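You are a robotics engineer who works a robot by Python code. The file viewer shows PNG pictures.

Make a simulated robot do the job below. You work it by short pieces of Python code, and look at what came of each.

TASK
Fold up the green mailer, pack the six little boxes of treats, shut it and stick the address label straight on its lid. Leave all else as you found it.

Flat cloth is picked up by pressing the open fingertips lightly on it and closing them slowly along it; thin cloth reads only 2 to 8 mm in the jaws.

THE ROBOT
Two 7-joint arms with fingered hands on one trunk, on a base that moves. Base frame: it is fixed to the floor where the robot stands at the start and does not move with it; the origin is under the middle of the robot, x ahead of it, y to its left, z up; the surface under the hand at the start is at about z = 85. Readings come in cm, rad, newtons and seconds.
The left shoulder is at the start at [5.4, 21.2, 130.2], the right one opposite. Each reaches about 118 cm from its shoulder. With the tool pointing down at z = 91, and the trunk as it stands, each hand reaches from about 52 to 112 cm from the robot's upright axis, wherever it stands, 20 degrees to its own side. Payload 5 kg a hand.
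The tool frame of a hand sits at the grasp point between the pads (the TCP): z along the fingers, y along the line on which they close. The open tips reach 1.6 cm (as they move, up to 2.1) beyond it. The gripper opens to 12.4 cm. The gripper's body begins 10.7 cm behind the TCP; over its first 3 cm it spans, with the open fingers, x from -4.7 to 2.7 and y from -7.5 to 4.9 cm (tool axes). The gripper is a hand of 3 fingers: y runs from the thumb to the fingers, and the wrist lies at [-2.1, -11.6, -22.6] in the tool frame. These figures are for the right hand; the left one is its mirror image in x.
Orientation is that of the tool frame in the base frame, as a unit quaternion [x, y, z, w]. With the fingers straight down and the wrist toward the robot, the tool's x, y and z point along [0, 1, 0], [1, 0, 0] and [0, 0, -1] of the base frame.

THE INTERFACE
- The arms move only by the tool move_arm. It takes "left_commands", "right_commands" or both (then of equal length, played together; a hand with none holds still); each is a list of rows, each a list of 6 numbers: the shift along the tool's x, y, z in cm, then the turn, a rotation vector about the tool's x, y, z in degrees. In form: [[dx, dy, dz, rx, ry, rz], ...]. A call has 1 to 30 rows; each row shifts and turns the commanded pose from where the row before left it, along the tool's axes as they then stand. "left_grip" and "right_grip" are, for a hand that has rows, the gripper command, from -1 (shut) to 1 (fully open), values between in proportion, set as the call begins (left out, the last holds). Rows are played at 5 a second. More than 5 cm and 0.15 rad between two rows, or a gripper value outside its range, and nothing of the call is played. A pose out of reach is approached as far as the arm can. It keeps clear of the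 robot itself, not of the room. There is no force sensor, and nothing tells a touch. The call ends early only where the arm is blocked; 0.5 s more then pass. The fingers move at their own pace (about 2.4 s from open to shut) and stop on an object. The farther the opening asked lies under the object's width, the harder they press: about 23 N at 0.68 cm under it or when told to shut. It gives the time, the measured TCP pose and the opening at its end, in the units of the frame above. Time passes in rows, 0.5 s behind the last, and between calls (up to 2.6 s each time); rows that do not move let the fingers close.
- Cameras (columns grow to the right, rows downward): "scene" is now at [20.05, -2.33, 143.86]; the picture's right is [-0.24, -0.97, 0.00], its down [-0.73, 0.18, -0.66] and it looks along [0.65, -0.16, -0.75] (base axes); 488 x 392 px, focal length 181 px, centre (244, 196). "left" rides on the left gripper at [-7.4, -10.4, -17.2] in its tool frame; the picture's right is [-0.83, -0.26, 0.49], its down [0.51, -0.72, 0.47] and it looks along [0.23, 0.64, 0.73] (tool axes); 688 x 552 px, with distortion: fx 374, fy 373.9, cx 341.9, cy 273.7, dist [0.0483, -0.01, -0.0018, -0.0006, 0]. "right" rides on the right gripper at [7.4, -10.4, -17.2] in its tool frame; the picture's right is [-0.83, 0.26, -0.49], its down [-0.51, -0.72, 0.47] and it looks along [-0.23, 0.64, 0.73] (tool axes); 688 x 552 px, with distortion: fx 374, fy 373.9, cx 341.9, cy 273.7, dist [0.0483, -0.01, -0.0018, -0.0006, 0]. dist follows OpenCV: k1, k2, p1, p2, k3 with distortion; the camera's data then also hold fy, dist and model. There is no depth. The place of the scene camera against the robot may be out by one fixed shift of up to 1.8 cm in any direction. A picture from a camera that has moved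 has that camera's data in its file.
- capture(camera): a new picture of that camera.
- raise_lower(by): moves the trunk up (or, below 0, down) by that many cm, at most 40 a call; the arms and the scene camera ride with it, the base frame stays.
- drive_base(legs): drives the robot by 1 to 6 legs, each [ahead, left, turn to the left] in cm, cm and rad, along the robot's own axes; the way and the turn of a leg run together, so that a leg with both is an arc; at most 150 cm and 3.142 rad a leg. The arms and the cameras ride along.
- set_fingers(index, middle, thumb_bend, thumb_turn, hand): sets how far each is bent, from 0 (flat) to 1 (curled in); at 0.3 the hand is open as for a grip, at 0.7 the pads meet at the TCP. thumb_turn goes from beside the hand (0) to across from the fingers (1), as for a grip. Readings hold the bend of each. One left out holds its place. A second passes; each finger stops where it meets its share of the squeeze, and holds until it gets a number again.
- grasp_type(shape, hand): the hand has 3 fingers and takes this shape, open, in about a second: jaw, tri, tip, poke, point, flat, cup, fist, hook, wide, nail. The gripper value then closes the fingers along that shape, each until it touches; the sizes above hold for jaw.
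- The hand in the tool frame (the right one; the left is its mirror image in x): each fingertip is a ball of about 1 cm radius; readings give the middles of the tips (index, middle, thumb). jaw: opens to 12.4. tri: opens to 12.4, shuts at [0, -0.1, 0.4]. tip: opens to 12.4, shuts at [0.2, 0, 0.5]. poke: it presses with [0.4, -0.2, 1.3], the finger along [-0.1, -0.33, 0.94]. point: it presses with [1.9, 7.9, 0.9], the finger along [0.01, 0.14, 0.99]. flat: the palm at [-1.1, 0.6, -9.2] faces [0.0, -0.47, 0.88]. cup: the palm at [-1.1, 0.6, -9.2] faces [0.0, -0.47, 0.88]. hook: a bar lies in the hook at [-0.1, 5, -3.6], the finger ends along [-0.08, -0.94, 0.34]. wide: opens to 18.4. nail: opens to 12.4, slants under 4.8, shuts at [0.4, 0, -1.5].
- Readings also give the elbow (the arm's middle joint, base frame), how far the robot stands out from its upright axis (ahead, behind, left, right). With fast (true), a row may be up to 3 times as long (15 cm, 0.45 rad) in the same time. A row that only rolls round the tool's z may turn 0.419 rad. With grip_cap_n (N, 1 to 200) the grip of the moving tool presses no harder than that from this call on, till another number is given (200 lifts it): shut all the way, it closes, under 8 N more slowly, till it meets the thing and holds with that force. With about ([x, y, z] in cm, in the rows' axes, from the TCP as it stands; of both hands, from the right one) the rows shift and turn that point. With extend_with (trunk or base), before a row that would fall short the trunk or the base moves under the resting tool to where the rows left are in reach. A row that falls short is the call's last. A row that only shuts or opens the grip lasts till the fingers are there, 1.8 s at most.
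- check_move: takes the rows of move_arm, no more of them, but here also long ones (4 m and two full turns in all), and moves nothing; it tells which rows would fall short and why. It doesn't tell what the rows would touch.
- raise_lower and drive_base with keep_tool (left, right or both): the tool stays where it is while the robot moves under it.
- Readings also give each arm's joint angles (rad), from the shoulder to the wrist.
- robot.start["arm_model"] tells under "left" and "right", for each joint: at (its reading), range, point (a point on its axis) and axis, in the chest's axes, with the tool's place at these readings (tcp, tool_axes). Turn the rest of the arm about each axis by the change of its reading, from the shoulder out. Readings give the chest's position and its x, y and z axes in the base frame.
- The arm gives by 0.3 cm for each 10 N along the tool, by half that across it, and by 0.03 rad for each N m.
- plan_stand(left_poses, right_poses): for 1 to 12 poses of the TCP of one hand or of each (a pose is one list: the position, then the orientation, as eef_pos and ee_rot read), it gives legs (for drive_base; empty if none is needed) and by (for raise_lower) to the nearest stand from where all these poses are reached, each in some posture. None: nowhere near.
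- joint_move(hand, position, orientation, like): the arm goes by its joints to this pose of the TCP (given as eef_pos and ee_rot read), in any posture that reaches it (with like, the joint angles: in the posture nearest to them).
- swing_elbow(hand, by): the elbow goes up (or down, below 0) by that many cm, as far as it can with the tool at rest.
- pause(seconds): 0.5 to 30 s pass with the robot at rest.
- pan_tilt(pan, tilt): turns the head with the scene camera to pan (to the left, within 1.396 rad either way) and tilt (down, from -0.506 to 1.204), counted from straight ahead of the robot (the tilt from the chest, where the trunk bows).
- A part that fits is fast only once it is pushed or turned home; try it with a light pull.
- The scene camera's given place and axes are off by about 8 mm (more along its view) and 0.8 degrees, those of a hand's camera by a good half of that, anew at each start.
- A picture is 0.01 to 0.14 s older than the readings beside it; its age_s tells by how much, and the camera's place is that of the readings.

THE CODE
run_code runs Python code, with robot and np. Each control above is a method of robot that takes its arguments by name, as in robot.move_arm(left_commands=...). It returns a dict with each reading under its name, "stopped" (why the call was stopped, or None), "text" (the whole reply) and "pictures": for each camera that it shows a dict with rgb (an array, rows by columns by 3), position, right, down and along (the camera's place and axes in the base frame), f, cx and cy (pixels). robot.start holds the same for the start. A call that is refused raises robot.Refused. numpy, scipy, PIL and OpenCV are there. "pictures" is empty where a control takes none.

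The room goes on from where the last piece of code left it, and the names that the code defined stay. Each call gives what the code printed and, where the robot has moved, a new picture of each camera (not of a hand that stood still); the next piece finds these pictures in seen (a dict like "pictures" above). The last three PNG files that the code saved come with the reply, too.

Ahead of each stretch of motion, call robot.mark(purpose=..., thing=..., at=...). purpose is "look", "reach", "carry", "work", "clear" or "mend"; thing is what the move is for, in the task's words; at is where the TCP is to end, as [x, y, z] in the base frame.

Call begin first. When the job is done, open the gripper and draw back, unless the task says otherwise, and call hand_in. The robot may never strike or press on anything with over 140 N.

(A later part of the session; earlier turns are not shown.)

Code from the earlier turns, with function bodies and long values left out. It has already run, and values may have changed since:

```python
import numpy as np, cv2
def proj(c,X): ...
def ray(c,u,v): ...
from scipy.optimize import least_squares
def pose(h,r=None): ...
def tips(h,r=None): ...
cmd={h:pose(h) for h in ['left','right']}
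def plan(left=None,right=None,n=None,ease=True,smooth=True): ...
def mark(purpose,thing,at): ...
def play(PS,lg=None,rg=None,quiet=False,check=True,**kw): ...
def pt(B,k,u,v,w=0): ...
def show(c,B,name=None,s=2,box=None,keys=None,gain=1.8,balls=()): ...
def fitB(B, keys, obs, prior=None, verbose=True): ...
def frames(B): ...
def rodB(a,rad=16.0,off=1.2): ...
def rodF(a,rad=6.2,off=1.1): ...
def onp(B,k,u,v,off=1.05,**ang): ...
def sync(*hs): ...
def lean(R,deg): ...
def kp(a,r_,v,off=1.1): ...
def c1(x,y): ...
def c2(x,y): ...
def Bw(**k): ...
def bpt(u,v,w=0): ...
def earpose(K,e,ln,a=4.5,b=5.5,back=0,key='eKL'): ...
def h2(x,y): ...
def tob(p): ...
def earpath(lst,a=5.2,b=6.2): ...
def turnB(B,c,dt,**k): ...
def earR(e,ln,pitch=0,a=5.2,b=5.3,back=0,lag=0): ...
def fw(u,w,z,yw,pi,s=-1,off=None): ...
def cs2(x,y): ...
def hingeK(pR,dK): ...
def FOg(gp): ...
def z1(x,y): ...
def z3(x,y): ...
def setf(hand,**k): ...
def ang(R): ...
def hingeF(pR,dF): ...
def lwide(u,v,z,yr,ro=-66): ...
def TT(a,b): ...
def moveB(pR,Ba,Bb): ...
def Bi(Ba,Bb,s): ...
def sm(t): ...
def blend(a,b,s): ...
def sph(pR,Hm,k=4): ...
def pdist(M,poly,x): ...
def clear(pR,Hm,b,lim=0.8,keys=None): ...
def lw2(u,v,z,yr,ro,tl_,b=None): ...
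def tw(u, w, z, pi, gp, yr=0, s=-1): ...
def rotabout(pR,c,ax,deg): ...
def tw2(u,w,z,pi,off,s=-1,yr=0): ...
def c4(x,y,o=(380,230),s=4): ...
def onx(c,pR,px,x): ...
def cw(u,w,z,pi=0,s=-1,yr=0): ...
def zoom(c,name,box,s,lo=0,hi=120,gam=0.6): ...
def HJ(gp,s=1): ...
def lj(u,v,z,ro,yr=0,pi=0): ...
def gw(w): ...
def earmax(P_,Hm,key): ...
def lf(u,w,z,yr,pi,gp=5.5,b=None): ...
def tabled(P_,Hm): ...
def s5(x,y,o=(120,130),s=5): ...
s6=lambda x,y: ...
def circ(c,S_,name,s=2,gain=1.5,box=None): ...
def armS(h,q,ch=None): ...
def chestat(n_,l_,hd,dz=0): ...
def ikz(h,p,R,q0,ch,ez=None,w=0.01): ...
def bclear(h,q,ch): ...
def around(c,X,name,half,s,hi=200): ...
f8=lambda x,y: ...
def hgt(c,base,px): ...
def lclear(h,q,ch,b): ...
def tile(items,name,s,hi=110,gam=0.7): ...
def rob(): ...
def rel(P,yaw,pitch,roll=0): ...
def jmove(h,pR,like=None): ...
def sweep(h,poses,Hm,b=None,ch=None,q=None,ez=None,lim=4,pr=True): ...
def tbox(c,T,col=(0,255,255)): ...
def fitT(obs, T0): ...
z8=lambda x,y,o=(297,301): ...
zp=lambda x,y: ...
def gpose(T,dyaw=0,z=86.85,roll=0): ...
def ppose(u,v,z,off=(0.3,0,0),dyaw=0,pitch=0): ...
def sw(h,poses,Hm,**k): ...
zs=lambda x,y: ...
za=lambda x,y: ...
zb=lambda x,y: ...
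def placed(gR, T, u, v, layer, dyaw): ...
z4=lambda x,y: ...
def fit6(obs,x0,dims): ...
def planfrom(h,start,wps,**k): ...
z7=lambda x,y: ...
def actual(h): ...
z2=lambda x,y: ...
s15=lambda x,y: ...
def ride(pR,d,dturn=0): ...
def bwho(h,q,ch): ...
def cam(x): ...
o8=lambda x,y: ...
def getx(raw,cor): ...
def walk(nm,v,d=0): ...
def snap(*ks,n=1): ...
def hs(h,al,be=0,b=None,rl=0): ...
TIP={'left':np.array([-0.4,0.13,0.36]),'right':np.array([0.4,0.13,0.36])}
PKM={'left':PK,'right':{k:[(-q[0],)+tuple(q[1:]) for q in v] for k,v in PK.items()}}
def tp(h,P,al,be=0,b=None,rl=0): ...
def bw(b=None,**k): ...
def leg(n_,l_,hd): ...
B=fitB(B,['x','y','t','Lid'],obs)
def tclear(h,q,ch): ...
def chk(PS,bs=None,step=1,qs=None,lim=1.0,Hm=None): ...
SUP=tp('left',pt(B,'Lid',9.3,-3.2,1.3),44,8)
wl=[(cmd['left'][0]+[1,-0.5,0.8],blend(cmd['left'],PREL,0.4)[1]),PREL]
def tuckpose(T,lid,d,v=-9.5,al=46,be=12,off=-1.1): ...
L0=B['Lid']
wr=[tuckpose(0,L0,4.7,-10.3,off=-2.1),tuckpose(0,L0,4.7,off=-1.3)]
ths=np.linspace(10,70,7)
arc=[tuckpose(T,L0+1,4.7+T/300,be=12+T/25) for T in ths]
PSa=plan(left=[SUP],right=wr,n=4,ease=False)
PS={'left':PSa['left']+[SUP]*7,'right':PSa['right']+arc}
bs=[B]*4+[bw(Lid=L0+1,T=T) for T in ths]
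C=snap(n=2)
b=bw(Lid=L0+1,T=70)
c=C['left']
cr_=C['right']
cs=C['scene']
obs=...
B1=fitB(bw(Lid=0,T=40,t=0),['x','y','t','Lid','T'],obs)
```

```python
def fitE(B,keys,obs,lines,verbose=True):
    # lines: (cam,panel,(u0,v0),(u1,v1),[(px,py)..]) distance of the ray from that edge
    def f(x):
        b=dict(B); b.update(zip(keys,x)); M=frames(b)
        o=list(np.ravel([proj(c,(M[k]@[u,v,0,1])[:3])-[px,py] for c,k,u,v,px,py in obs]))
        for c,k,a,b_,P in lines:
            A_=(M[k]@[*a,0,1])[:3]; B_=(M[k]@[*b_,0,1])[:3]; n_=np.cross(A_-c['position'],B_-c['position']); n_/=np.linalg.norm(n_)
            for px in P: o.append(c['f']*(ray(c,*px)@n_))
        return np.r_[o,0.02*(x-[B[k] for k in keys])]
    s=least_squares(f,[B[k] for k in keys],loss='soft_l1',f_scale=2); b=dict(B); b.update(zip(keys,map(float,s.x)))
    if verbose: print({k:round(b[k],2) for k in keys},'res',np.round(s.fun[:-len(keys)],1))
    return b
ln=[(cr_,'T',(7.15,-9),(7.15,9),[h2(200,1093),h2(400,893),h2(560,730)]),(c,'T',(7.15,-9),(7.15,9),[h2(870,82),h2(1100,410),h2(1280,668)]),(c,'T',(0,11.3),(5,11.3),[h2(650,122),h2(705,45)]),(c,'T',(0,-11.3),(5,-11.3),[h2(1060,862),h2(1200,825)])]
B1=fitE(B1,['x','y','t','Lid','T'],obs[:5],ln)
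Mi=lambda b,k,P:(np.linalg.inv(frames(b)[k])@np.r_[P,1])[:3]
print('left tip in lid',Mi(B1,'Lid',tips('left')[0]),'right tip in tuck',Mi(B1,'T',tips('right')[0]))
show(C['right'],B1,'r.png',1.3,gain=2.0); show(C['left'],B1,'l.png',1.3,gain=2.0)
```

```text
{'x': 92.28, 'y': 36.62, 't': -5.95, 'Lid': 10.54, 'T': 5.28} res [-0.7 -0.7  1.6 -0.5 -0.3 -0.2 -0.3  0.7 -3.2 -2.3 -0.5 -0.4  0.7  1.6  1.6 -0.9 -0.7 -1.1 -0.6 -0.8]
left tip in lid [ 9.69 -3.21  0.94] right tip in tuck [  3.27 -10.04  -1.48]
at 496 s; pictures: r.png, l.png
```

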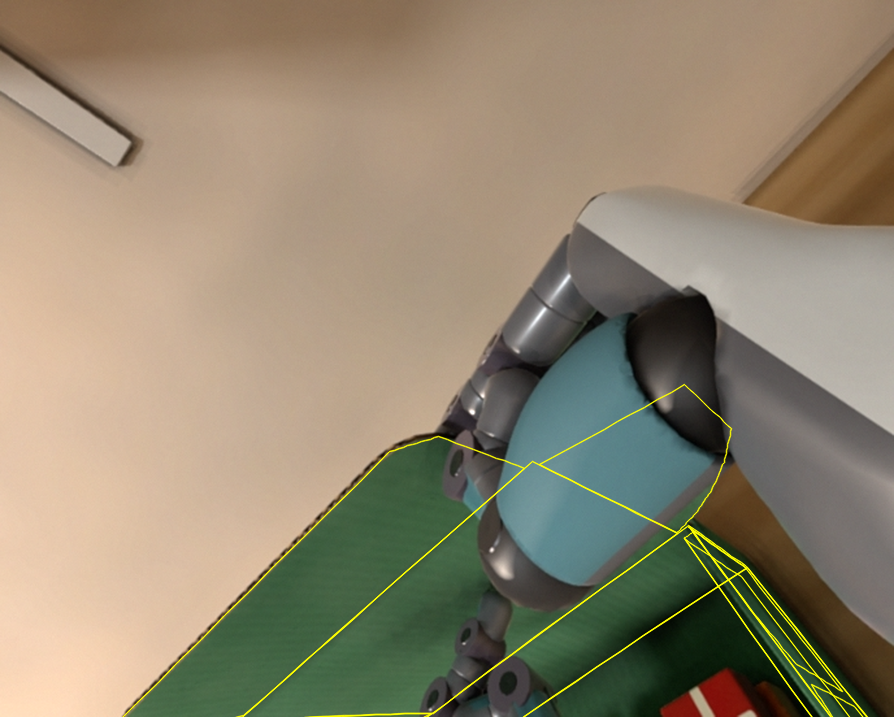

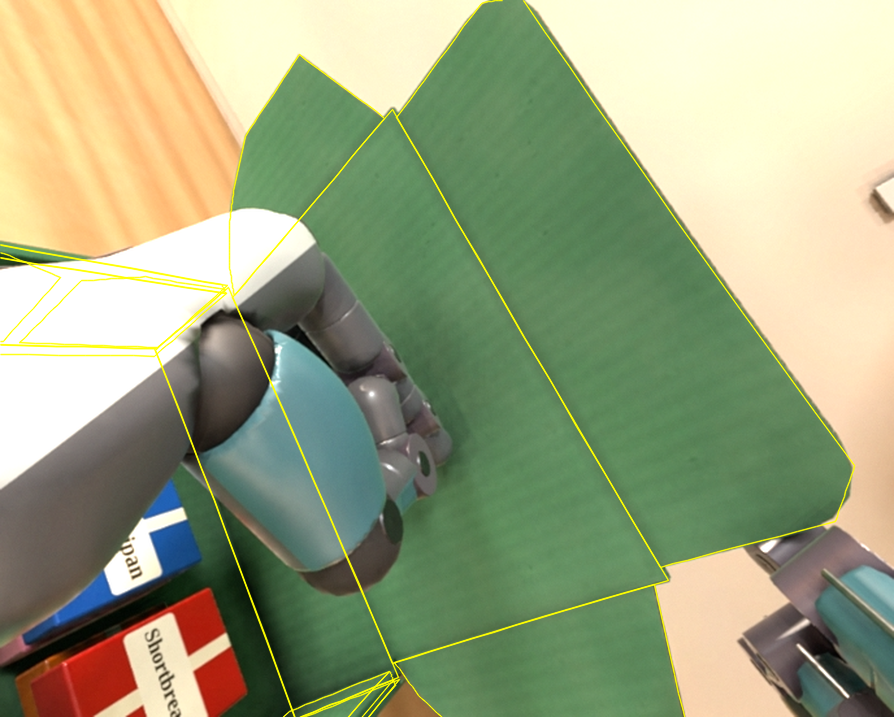

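```python
B=dict(B1); B['T']=5
LID=10.5
def supp(a,v=-6.7,al=36,be=0,off=1.05,lid=None): return tp('left',pt(bw(Lid=LID if lid is None else lid),'Lid',15.85-a,v,off),al,be)
def tuckpose(T,d,v=-8.6,al=63,be=12,off=-1.15,lid=None): return tp('right',pt(bw(Lid=LID if lid is None else lid,T=T),'T',d,v,off),al,be)
PSa=plan(left=[supp(3.5,-5,33,4,1.3),supp(0.6,off=1.1)],right=[tuckpose(3,4.5,-9.3,62,13,-1.6),tuckpose(3,5.5,off=-1.45)],n=5,ease=False)
ths=[12,22,33,44,55]
PS={'left':PSa['left']+[supp(0.6+T/300) for T in ths],'right':PSa['right']+[tuckpose(T,5.5,off=-1.3) for T in ths]}
bs=[B]*len(PSa['left'])+[bw(T=T) for T in ths]
qs=chk(PS,bs,lim=0.7)
```

```text
0 hh 8.9  | l e0.0 el[39. 63. 92.] q5 -0.9 q6 2.6 bd 32 tb 6 {'Lid:i0.00': -0.06} | r e0.0 el[46. -6. 89.] q5 -1.0 q6 1.8 bd 12 tb 7 {'T:i0.00': 0.53}
1 hh 8.3  | l e0.0 el[39. 64. 92.] q5 -0.8 q6 2.6 bd 32 tb 7 {'Lid:i0.00': 0.14} | r e0.0 el[46. -6. 89.] q5 -1.0 q6 1.8 bd 12 tb 7 {'T:i0.00': 0.61, 'T:t1.00': 0.61}
2 hh 7.6  | l e0.0 el[39. 64. 92.] q5 -0.8 q6 2.6 bd 32 tb 7 {'Lid:i0.00': 0.19} | r e0.0 el[46. -6. 90.] q5 -1.0 q6 1.8 bd 12 tb 7 {'T:i0.00': 0.68, 'T:t0.75': 0.59}
3 hh 6.7  | l e0.0 el[39. 64. 92.] q5 -0.8 q6 2.6 bd 31 tb 7 {'Lid:i0.00': 0.14} | r e0.0 el[47. -6. 90.] q5 -1.0 q6 1.8 bd 13 tb 7 {'T:i0.00': 0.65, 'T:t1.00': 0.67}
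4 hh 5.7  | l e0.0 el[39. 64. 92.] q5 -0.8 q6 2.6 bd 31 tb 7 {'Lid:i0.00': -0.02, 'T:i0.00': 0.13} | r e0.0 el[47. -6. 90.] q5 -1.0 q6 1.8 bd 13 tb 7 {'T:i0.00': 0.55}
5 hh 5.5  | l e0.0 el[39. 64. 92.] q5 -0.8 q6 2.6 bd 31 tb 7 {'Lid:i0.00': -0.07, 'T:i0.00': 0.1} | r e0.0 el[46. -6. 89.] q5 -1.0 q6 1.8 bd 13 tb 7 {'T:i0.00': 0.21}
6 hh 5.3  | l e0.0 el[39. 64. 92.] q5 -0.8 q6 2.6 bd 31 tb 7 {'Lid:i0.00': -0.07, 'T:i0.00': 0.12} | r e0.0 el[45. -6. 89.] q5 -1.0 q6 1.8 bd 14 tb 7 {'T:i0.00': 0.2}
7 hh 5.1  | l e0.0 el[39. 64. 92.] q5 -0.8 q6 2.6 bd 31 tb 7 {'Lid:i0.00': -0.07, 'T:i0.00': 0.14} | r e0.0 el[44. -6. 88.] q5 -1.0 q6 1.8 bd 14 tb 8 {'T:i0.00': 0.19}
8 hh 4.7  | l e0.0 el[39. 64. 92.] q5 -0.8 q6 2.6 bd 31 tb 7 {'Lid:i0.00': -0.07, 'T:i0.00': 0.15} | r e0.0 el[44. -6. 88.] q5 -1.0 q6 1.8 bd 15 tb 8 {'T:i0.00': 0.18}
9 hh 4.4  | l e0.0 el[39. 64. 92.] q5 -0.8 q6 2.6 bd 31 tb 7 {'Lid:i0.00': -0.07, 'T:i0.00': 0.12} | r e0.0 el[43. -6. 88.] q5 -1.0 q6 1.8 bd 15 tb 8 {'T:i0.00': 0.18}
at 496 s; pictures: none, as the robot has not moved
```

```python
mark('mend','tuck of the green mailer lid',PS['right'][-1][0])
play(PS)
C=snap(n=2); b=bw(T=55); show(C['right'],b,'r.png',2,gain=2.0); show(C['left'],b,'l.png',2,gain=2.0); show(C['scene'],b,'s.png',8,box=(170,150,300,270),gain=2)
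```

```text
rows 10
left p [ 95.7   29.91 107.24] dev [-0.23  0.3  -0.1 ] rot [-0.  -0.   0.4] gap 0.0 poke elbow [39.27 64.32 92.  ] 
   tips [[95.84, 29.66, 107.69], [91.08, 33.37, 105.97], [91.68, 32.87, 108.08]] tool [[-0.45, -0.09, 0.27], [1.27, -0.47, -5.75], [-0.84, -0.45, -4.97]] 
   q [0.834, 0.45, -0.728, 1.92, -0.49, -0.77, 2.615]
right p [ 92.36  27.53 112.11] dev [ 0.15 -0.07  0.26] rot [ 0.16 -0.15  0.02] gap 0.01 poke elbow [42.52 -5.73 87.27] 
   tips [[93.05, 27.75, 112.33], [88.81, 22.85, 111.88], [89.61, 23.7, 113.97]] tool [[0.36, 0.43, 0.51], [-1.33, -0.36, -5.71], [0.95, -0.36, -4.96]] 
   q [0.724, 0.215, -0.368, 2.096, 0.047, -1.002, 1.826]
at 498 s; pictures: scene, right, left, r.png, l.png, s.png
```

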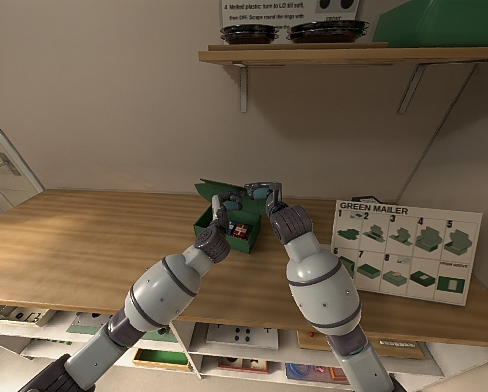

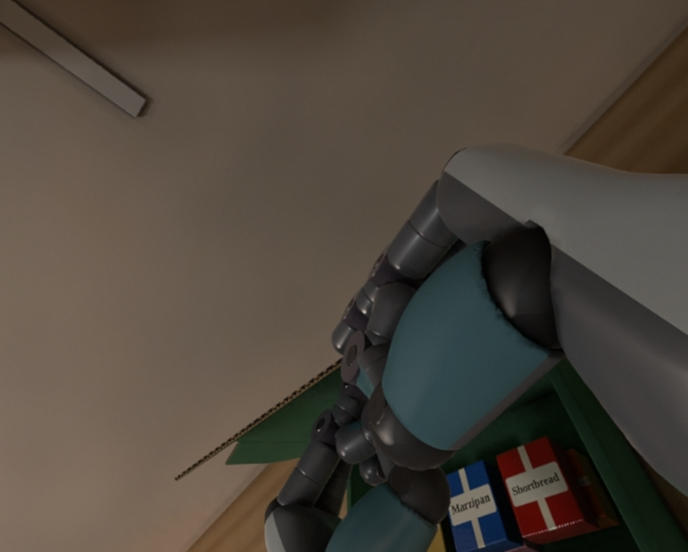

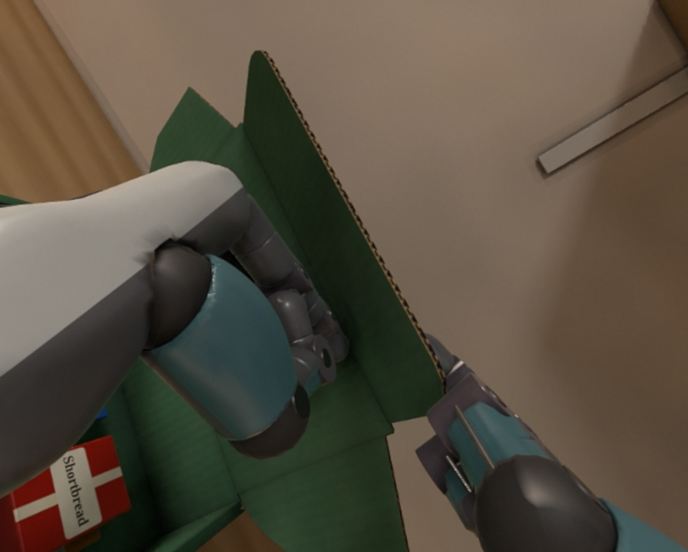

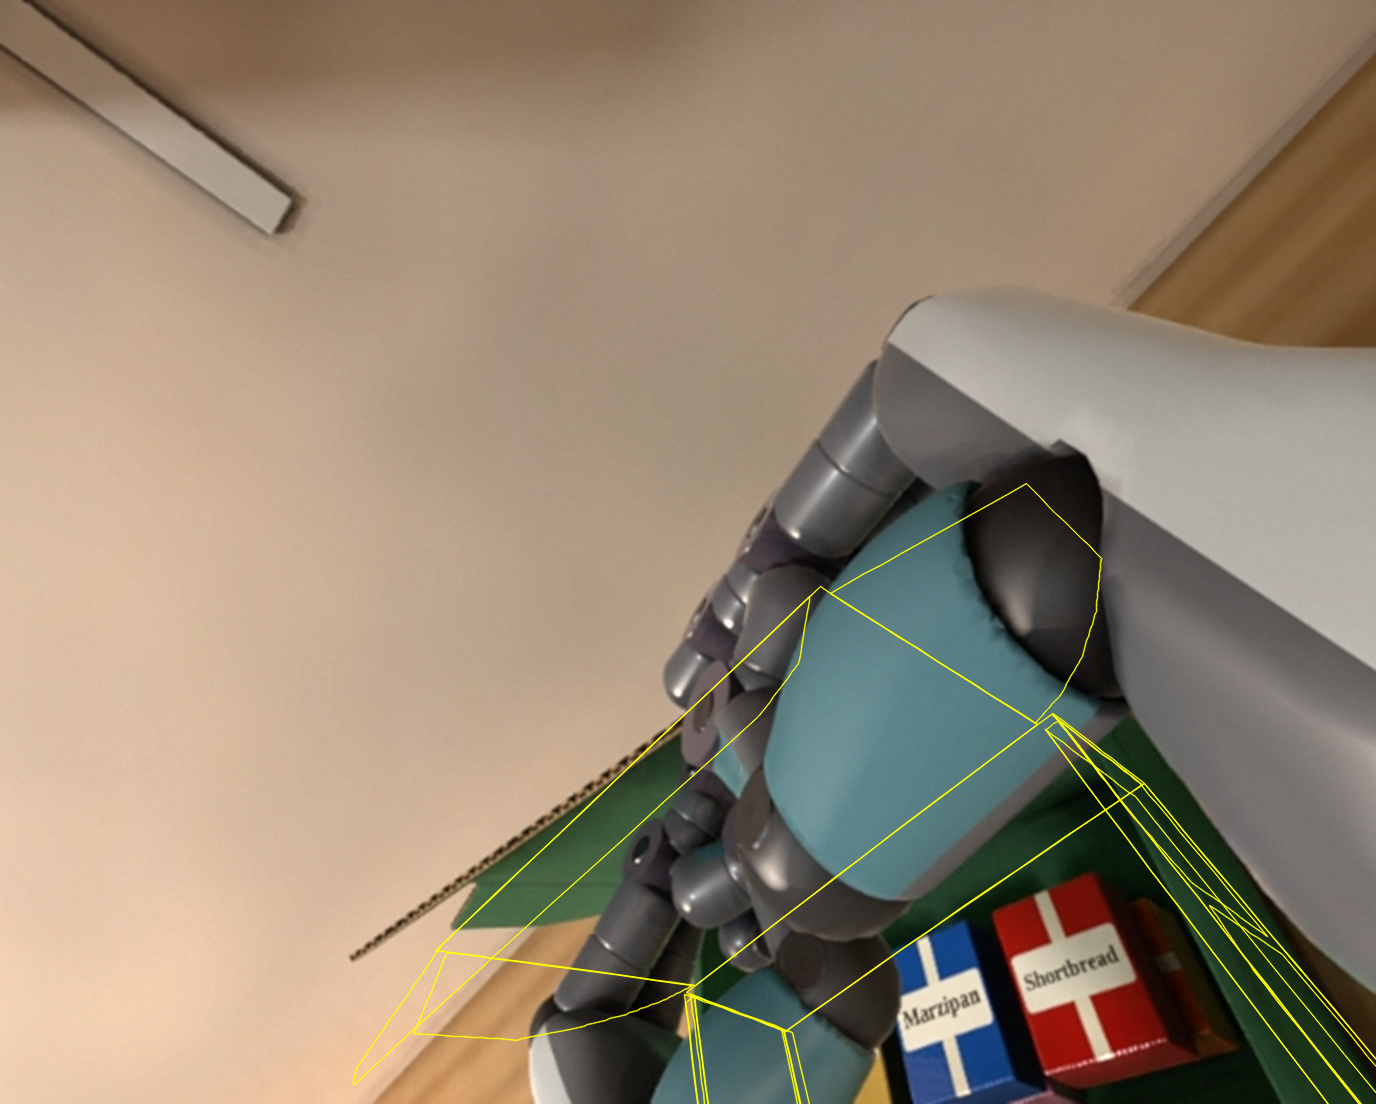

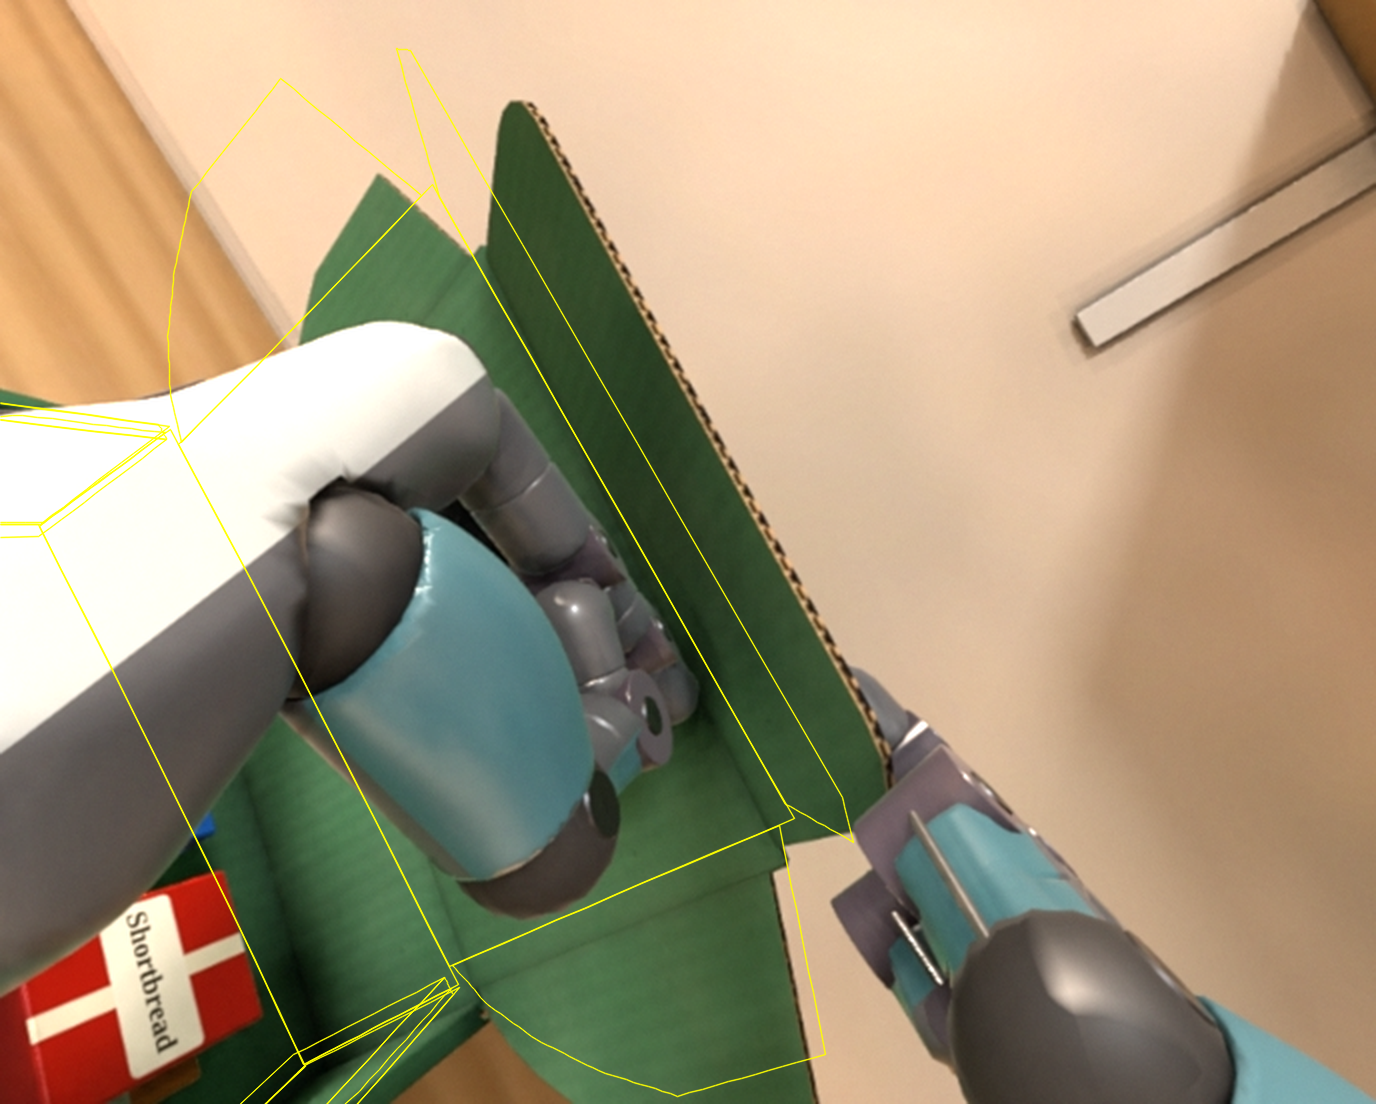

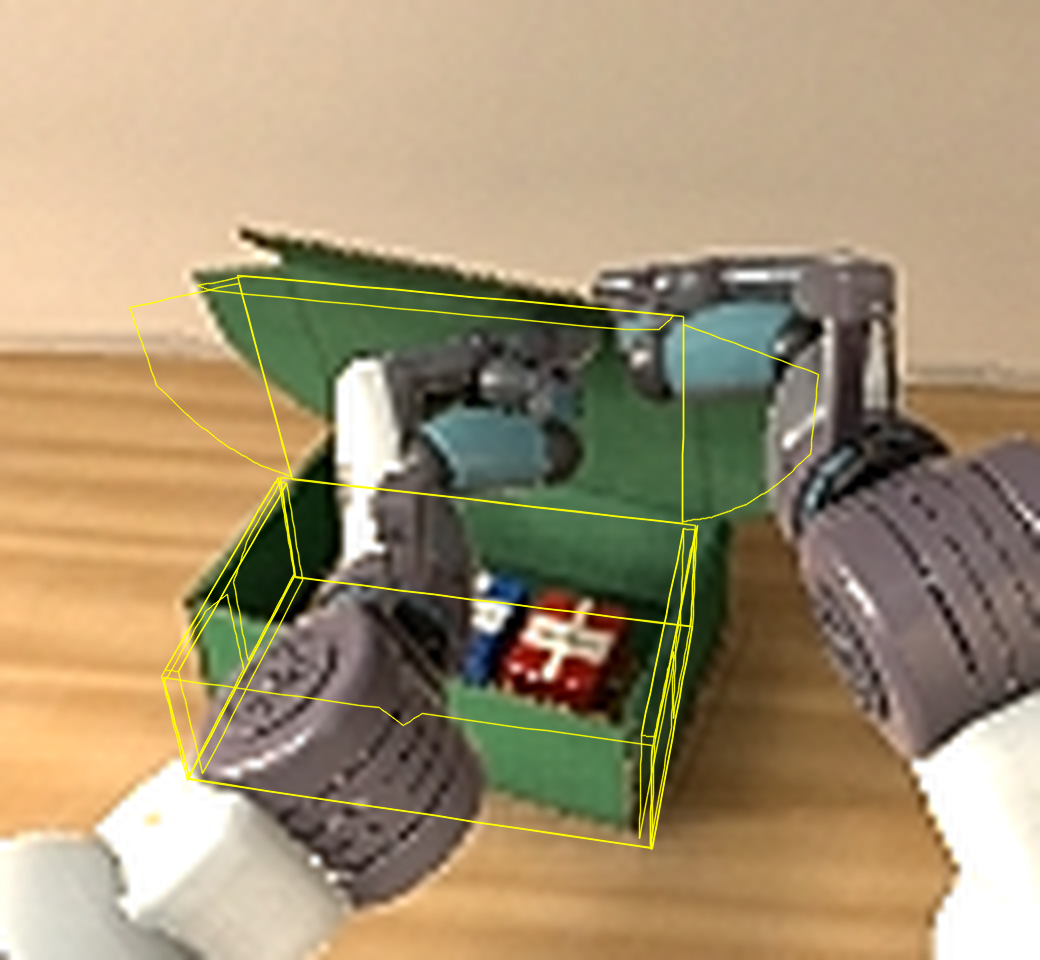

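```python
c=C['left']; cr_=C['right']; cs=C['scene']
o8s=lambda x,y:s5(x,y,(170,150),8)
obs=[(c,'Lid',15.95,11.75,*h2(481,246)),(c,'Lid',15.95,-11.75,*h2(789,860)),(c,'fL',12.8,6.84,*h2(379,175)),(c,'fL',6.9,6.84,*h2(316,273)),(c,'Lid',0,-11.75,*h2(478,1003)),(cr_,'fL',12.8,6.84,*h2(451,928)),(cs,'F',-7.9,12.85,*o8s(183,605)),(cs,'F',-7.9,-12.85,*o8s(630,730)),(cs,'F',0,-12.85,*o8s(635,832))]
ln=[(cr_,'T',(7.15,-9),(7.15,9),[h2(380,940),h2(500,855),h2(660,738)]),(c,'T',(7.15,-9),(7.15,9),[h2(560,150),h2(700,410),h2(850,680)]),(c,'T',(0,11.3),(5,11.3),[h2(490,210),h2(497,140)])]
B1=fitE(bw(t=-20,T=40,Lid=15),['x','y','t','Lid','T'],obs,ln)
print('left tip in lid',Mi(B1,'Lid',tips('left')[0]),'right tip in tuck',Mi(B1,'T',tips('right')[0]))
for h in ('left','right'):
    print(h,[(nm,Mi(B1,'T',x).round(1).tolist(),round(r_,1)) for nm,x,r_ in sph(pose(h),PKM[h],1) if nm[0]!='t' or float(nm[1:])<3])
show(C['right'],B1,'r.png',1.5,gain=2.0); show(C['left'],B1,'l.png',1.5,gain=2.0); show(C['scene'],B1,'s.png',8,box=(170,150,300,270),gain=2)
```

```text
{'x': 94.96, 'y': 36.28, 't': -17.02, 'Lid': 17.81, 'T': 30.33} res [ 0.9  0.8 -1.   1.8 -1.3  0.5 -2.4  1.5 -3.9 -3.2 -0.6  0.9 -0.8 -0.5 -0.7  0.6 -1.3  0.7 -1.6 -1.7 -0.2  2.   0.9  0.9 -0.7 -1.2]
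left tip in lid [15.59 -6.07  0.99] right tip in tuck [ 4.98 -8.71 -0.98]
left [('i0.00', [0.1, -5.9, 0.9], np.float64(1.0)), ('i1.00', [1.1, -4.2, 1.7], np.float64(1.0)), ('i2.00', [2.3, -1.6, 2.7], np.float64(1.2)), ('i3.00', [5.0, 2.2, 5.3], np.float64(1.5)), ('m0.00', [3.2, -3.9, 6.0], np.float64(1.0)), ('m1.00', [1.3, -2.9, 4.6], np.float64(1.1)), ('m2.00', [0.5, -0.3, 4.2], np.float64(1.2)), ('m3.00', [3.4, 2.2, 7.1], np.float64(1.5)), ('t0.00', [4.2, -4.2, 4.0], np.float64(1.0)), ('t1.00', [3.7, -6.6, 3.9], np.float64(1.2)), ('t2.00', [5.4, -8.3, 6.4], np.float64(1.5))]
right [('i0.00', [5.3, -8.8, -0.9], np.float64(1.0)), ('i1.00', [5.1, -10.8, -1.5], np.float64(1.0)), ('i2.00', [4.6, -13.6, -2.4], np.float64(1.2)), ('i3.00', [4.7, -18.9, -3.2], np.float64(1.5)), ('m0.00', [6.7, -14.6, 1.1], np.float64(1.0)), ('m1.00', [4.5, -13.6, 0.1], np.float64(1.1)), ('m2.00', [2.4, -14.7, -1.2], np.float64(1.2)), ('m3.00', [3.4, -19.3, -1.3], np.float64(1.5)), ('t0.00', [7.7, -13.6, -0.7], np.float64(1.0)), ('t1.00', [8.6, -11.8, 0.6], np.float64(1.2)), ('t2.00', [11.0, -13.0, 2.9], np.float64(1.5))]
at 498 s; pictures: r.png, l.png, s.png
```

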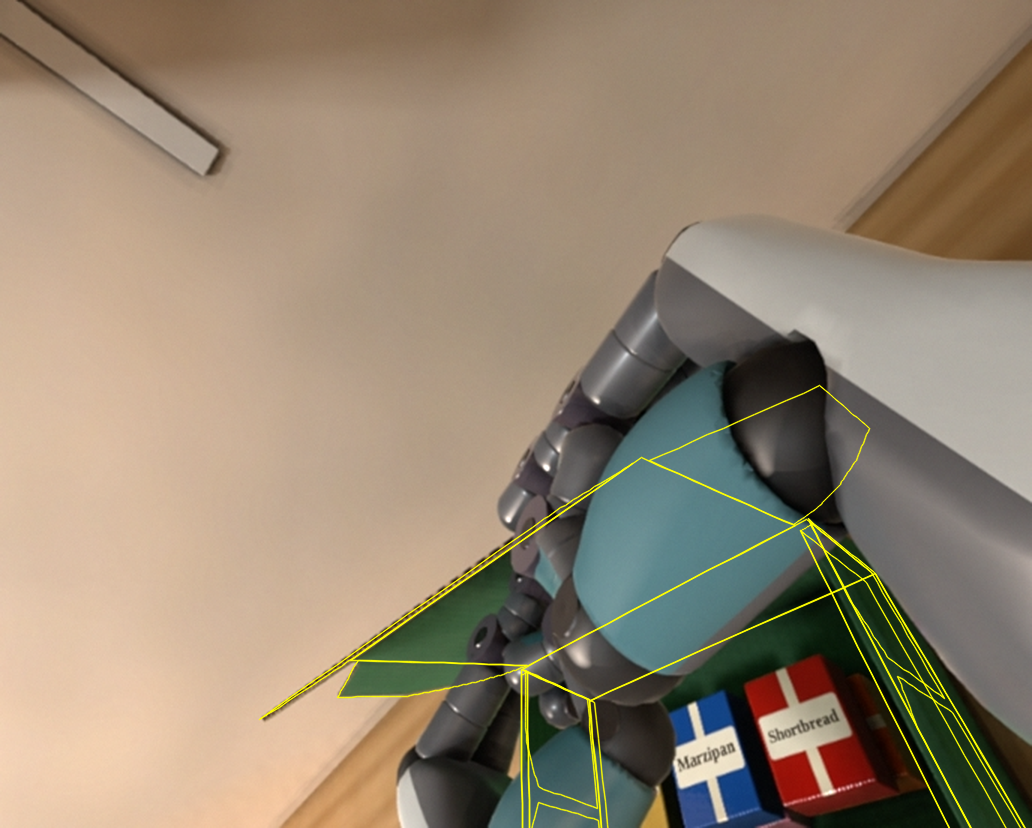

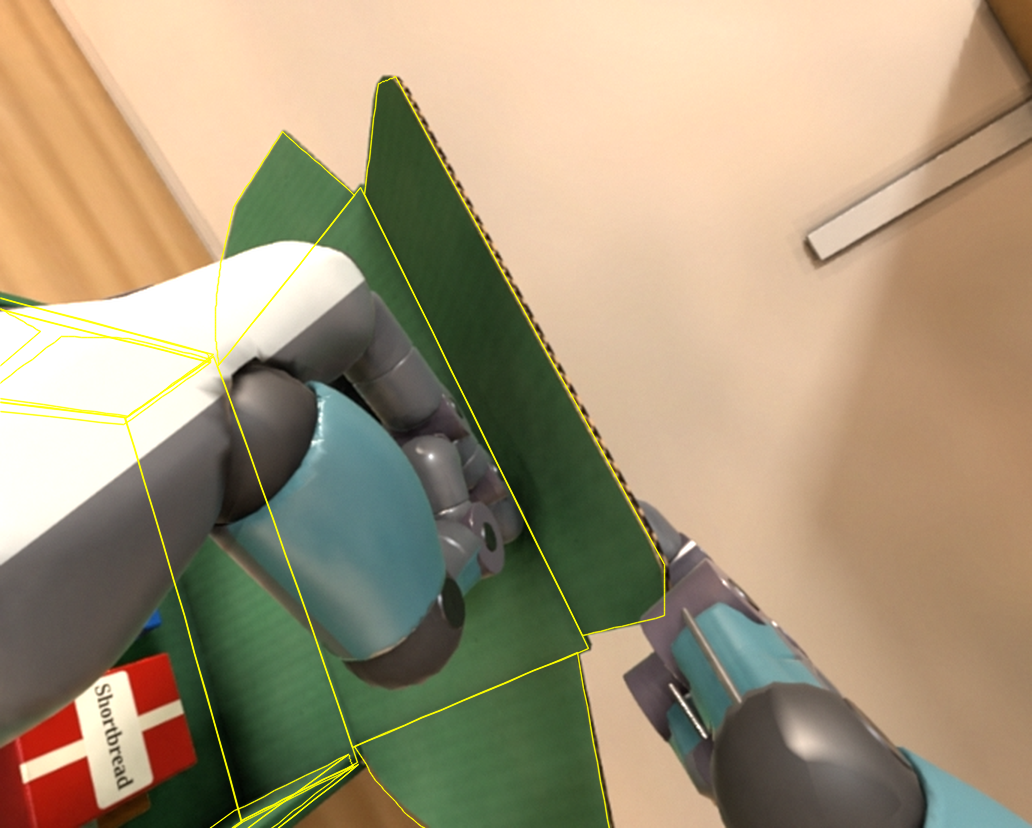

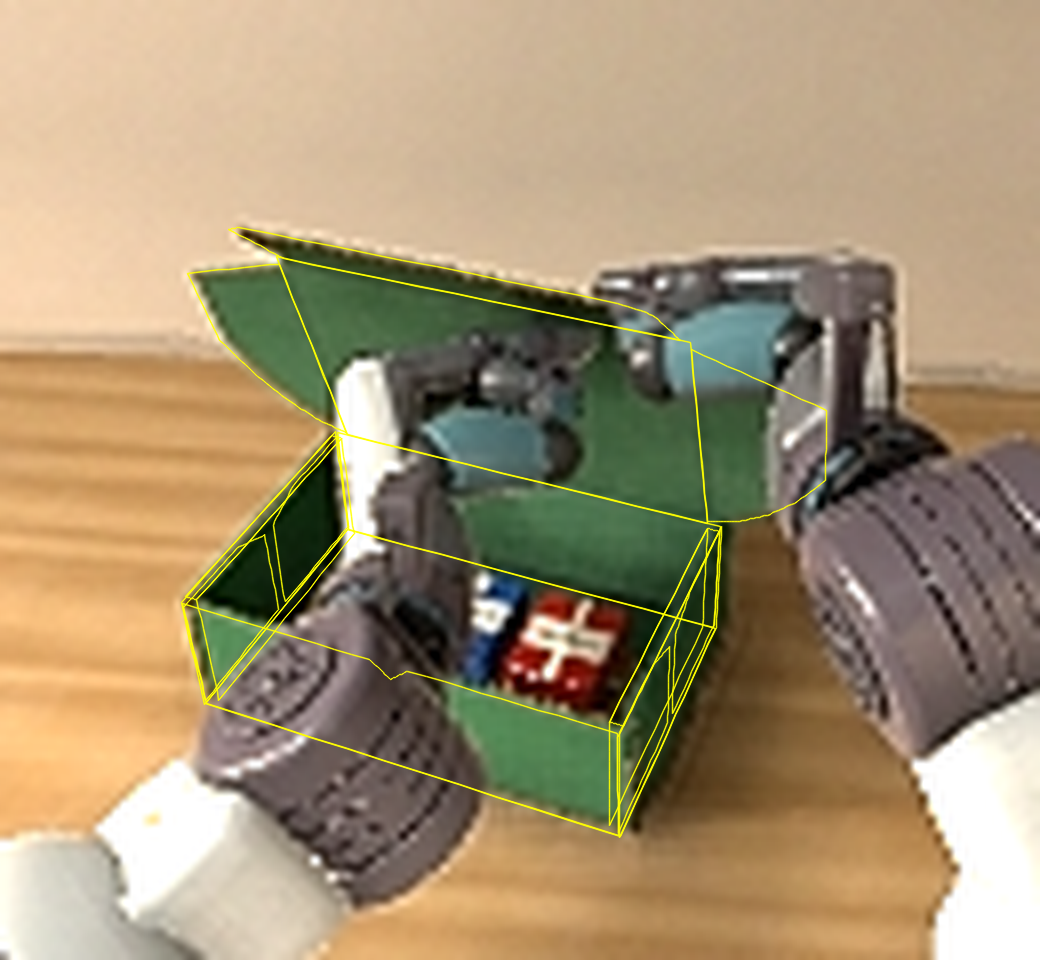

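```python
B=dict(B1); LID=B['Lid']
def tpR(h,P,R): return (np.array(P)-R@TIP[h],R)
DEV={h:pose(h)[0]-cmd[h][0] for h in cmd}
print('cmd tips: left',Mi(B,'Lid',cmd['left'][0]+cmd['left'][1]@TIP['left']),'right',Mi(B,'T',cmd['right'][0]+cmd['right'][1]@TIP['right']))
print(ang(cmd['left'][1]),ang(hs('left',25,0)),ang(cmd['right'][1]),ang(hs('right',74,12)))
ths=[36,43,50,57,64,71,78]; N=len(ths)
Ls=[];Rs=[]
for i,T in enumerate(ths):
    s_=(i+1)/N
    a=np.interp(T,[30,57,64,71,78],[0.2,0.4,0.7,1.2,2.0])
    Ls.append(tp('left',pt(B,'Lid',15.85-a,-6.3-1.2*min(1,2*s_),0.7),25+4*s_,-8*s_))
    Rs.append(tp('right',pt(bw(T=T),'T',5.2-0.4*s_,-8.5+0.4*s_,-0.45-0.15*s_),74-2*s_,12+4*s_))
PS={'left':Ls,'right':Rs}
qs=chk(PS,[bw(T=T) for T in ths],lim=0.9)
```

```text
cmd tips: left [15.5  -6.13  0.52] right [ 5.26 -8.67 -0.58]
[-58.3 107.6 -80. ] [-58.4 107.6 -80. ] [-81.3 -46.4  69.8] [-81.4 -46.4  69.8]
0 hh 3.8  | l e0.0 el[39. 64. 92.] q5 -0.7 q6 2.6 bd 30 tb 7 {'Lid:i0.00': -0.41, 'T:i0.00': -0.41} | r e0.0 el[42. -5. 87.] q5 -1.0 q6 1.8 bd 16 tb 8 {'T:i0.00': -0.65}
1 hh 3.5  | l e0.0 el[39. 63. 92.] q5 -0.7 q6 2.6 bd 30 tb 6 {'Lid:i0.00': -0.4, 'T:i0.00': -0.4} | r e0.0 el[42. -5. 87.] q5 -1.0 q6 1.8 bd 16 tb 9 {'T:i0.00': -0.63, 'T:t1.00': 0.83}
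2 hh 3.3  | l e0.0 el[39. 63. 91.] q5 -0.7 q6 2.7 bd 30 tb 6 {'Lid:i0.00': -0.4, 'T:i0.00': -0.4} | r e0.0 el[42. -5. 87.] q5 -1.0 q6 1.8 bd 16 tb 9 {'T:i0.00': -0.61, 'T:m1.00': 0.87, 'T:t1.00': 0.81}
3 hh 3.1  | l e0.0 el[38. 63. 91.] q5 -0.6 q6 2.7 bd 30 tb 6 {'Lid:i0.00': -0.4, 'T:i0.00': -0.4, 'T:t1.00': 0.84} | r e0.0 el[41. -5. 87.] q5 -1.0 q6 1.8 bd 16 tb 9 {'T:i0.00': -0.6, 'T:m1.00': 0.82, 'T:t1.00': 0.86}
4 hh 3.2  | l e0.0 el[38. 62. 91.] q5 -0.6 q6 2.7 bd 30 tb 5 {'Lid:i0.00': -0.4, 'T:i0.00': -0.18, 'T:t0.25': 0.59} | r e0.0 el[41. -5. 87.] q5 -1.0 q6 1.8 bd 16 tb 9 {'T:i0.00': -0.58, 'T:m1.00': 0.76}
5 hh 3.4  | l e0.0 el[38. 62. 90.] q5 -0.6 q6 2.7 bd 30 tb 4 {'Lid:i0.00': -0.4, 'T:i0.00': 0.24, 'T:t0.00': 0.5} | r e0.0 el[41. -4. 86.] q5 -1.0 q6 1.8 bd 16 tb 9 {'T:i0.00': -0.56, 'T:m1.00': 0.69}
6 hh 3.8  | l e0.0 el[37. 61. 89.] q5 -0.5 q6 2.8 bd 30 tb 3 {'Lid:i0.00': -0.4, 'T:i3.00': 0.77, 'T:t0.00': 0.74} | r e0.0 el[41. -4. 86.] q5 -1.1 q6 1.8 bd 16 tb 9 {'T:i0.00': -0.54, 'T:m1.00': 0.61}
at 498 s; pictures: none, as the robot has not moved
```

```python
mark('work','tuck of the green mailer lid',PS['right'][-1][0])
play(PS)
C=snap(n=2); b=bw(T=75); show(C['right'],b,'r.png',2,gain=2.0); show(C['left'],b,'l.png',2,gain=2.0); show(C['scene'],b,'s.png',8,box=(170,150,300,270),gain=2)
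```

```text
rows 7
left p [ 95.56  28.66 105.7 ] dev [-0.32  0.44  0.04] rot [-0.03 -0.05  0.7 ] gap 0.0 poke elbow [34.86 56.81 87.14] 
   tips [[95.97, 28.58, 106.09], [91.4, 32.34, 103.69], [91.69, 31.91, 105.86]] tool [[-0.33, 0.26, 0.39], [1.27, -0.47, -5.75], [-0.82, -0.43, -4.97]] 
   q [0.681, 0.284, -0.536, 1.824, -0.658, -0.44, 2.585]
right p [ 90.99  28.4  108.44] dev [-0.04 -0.14  0.36] rot [ 0.1  -0.31  0.02] gap 0.01 poke elbow [41.47 -6.93 87.21] 
   tips [[91.09, 28.82, 108.86], [87.28, 23.85, 108.58], [88.06, 24.76, 110.53]] tool [[0.48, -0.21, 0.29], [-1.33, -0.36, -5.71], [0.85, -0.49, -5.03]] 
   q [0.702, 0.239, -0.436, 2.101, -0.035, -1.052, 1.911]
at 500 s; pictures: scene, right, left, r.png, l.png, s.png
```

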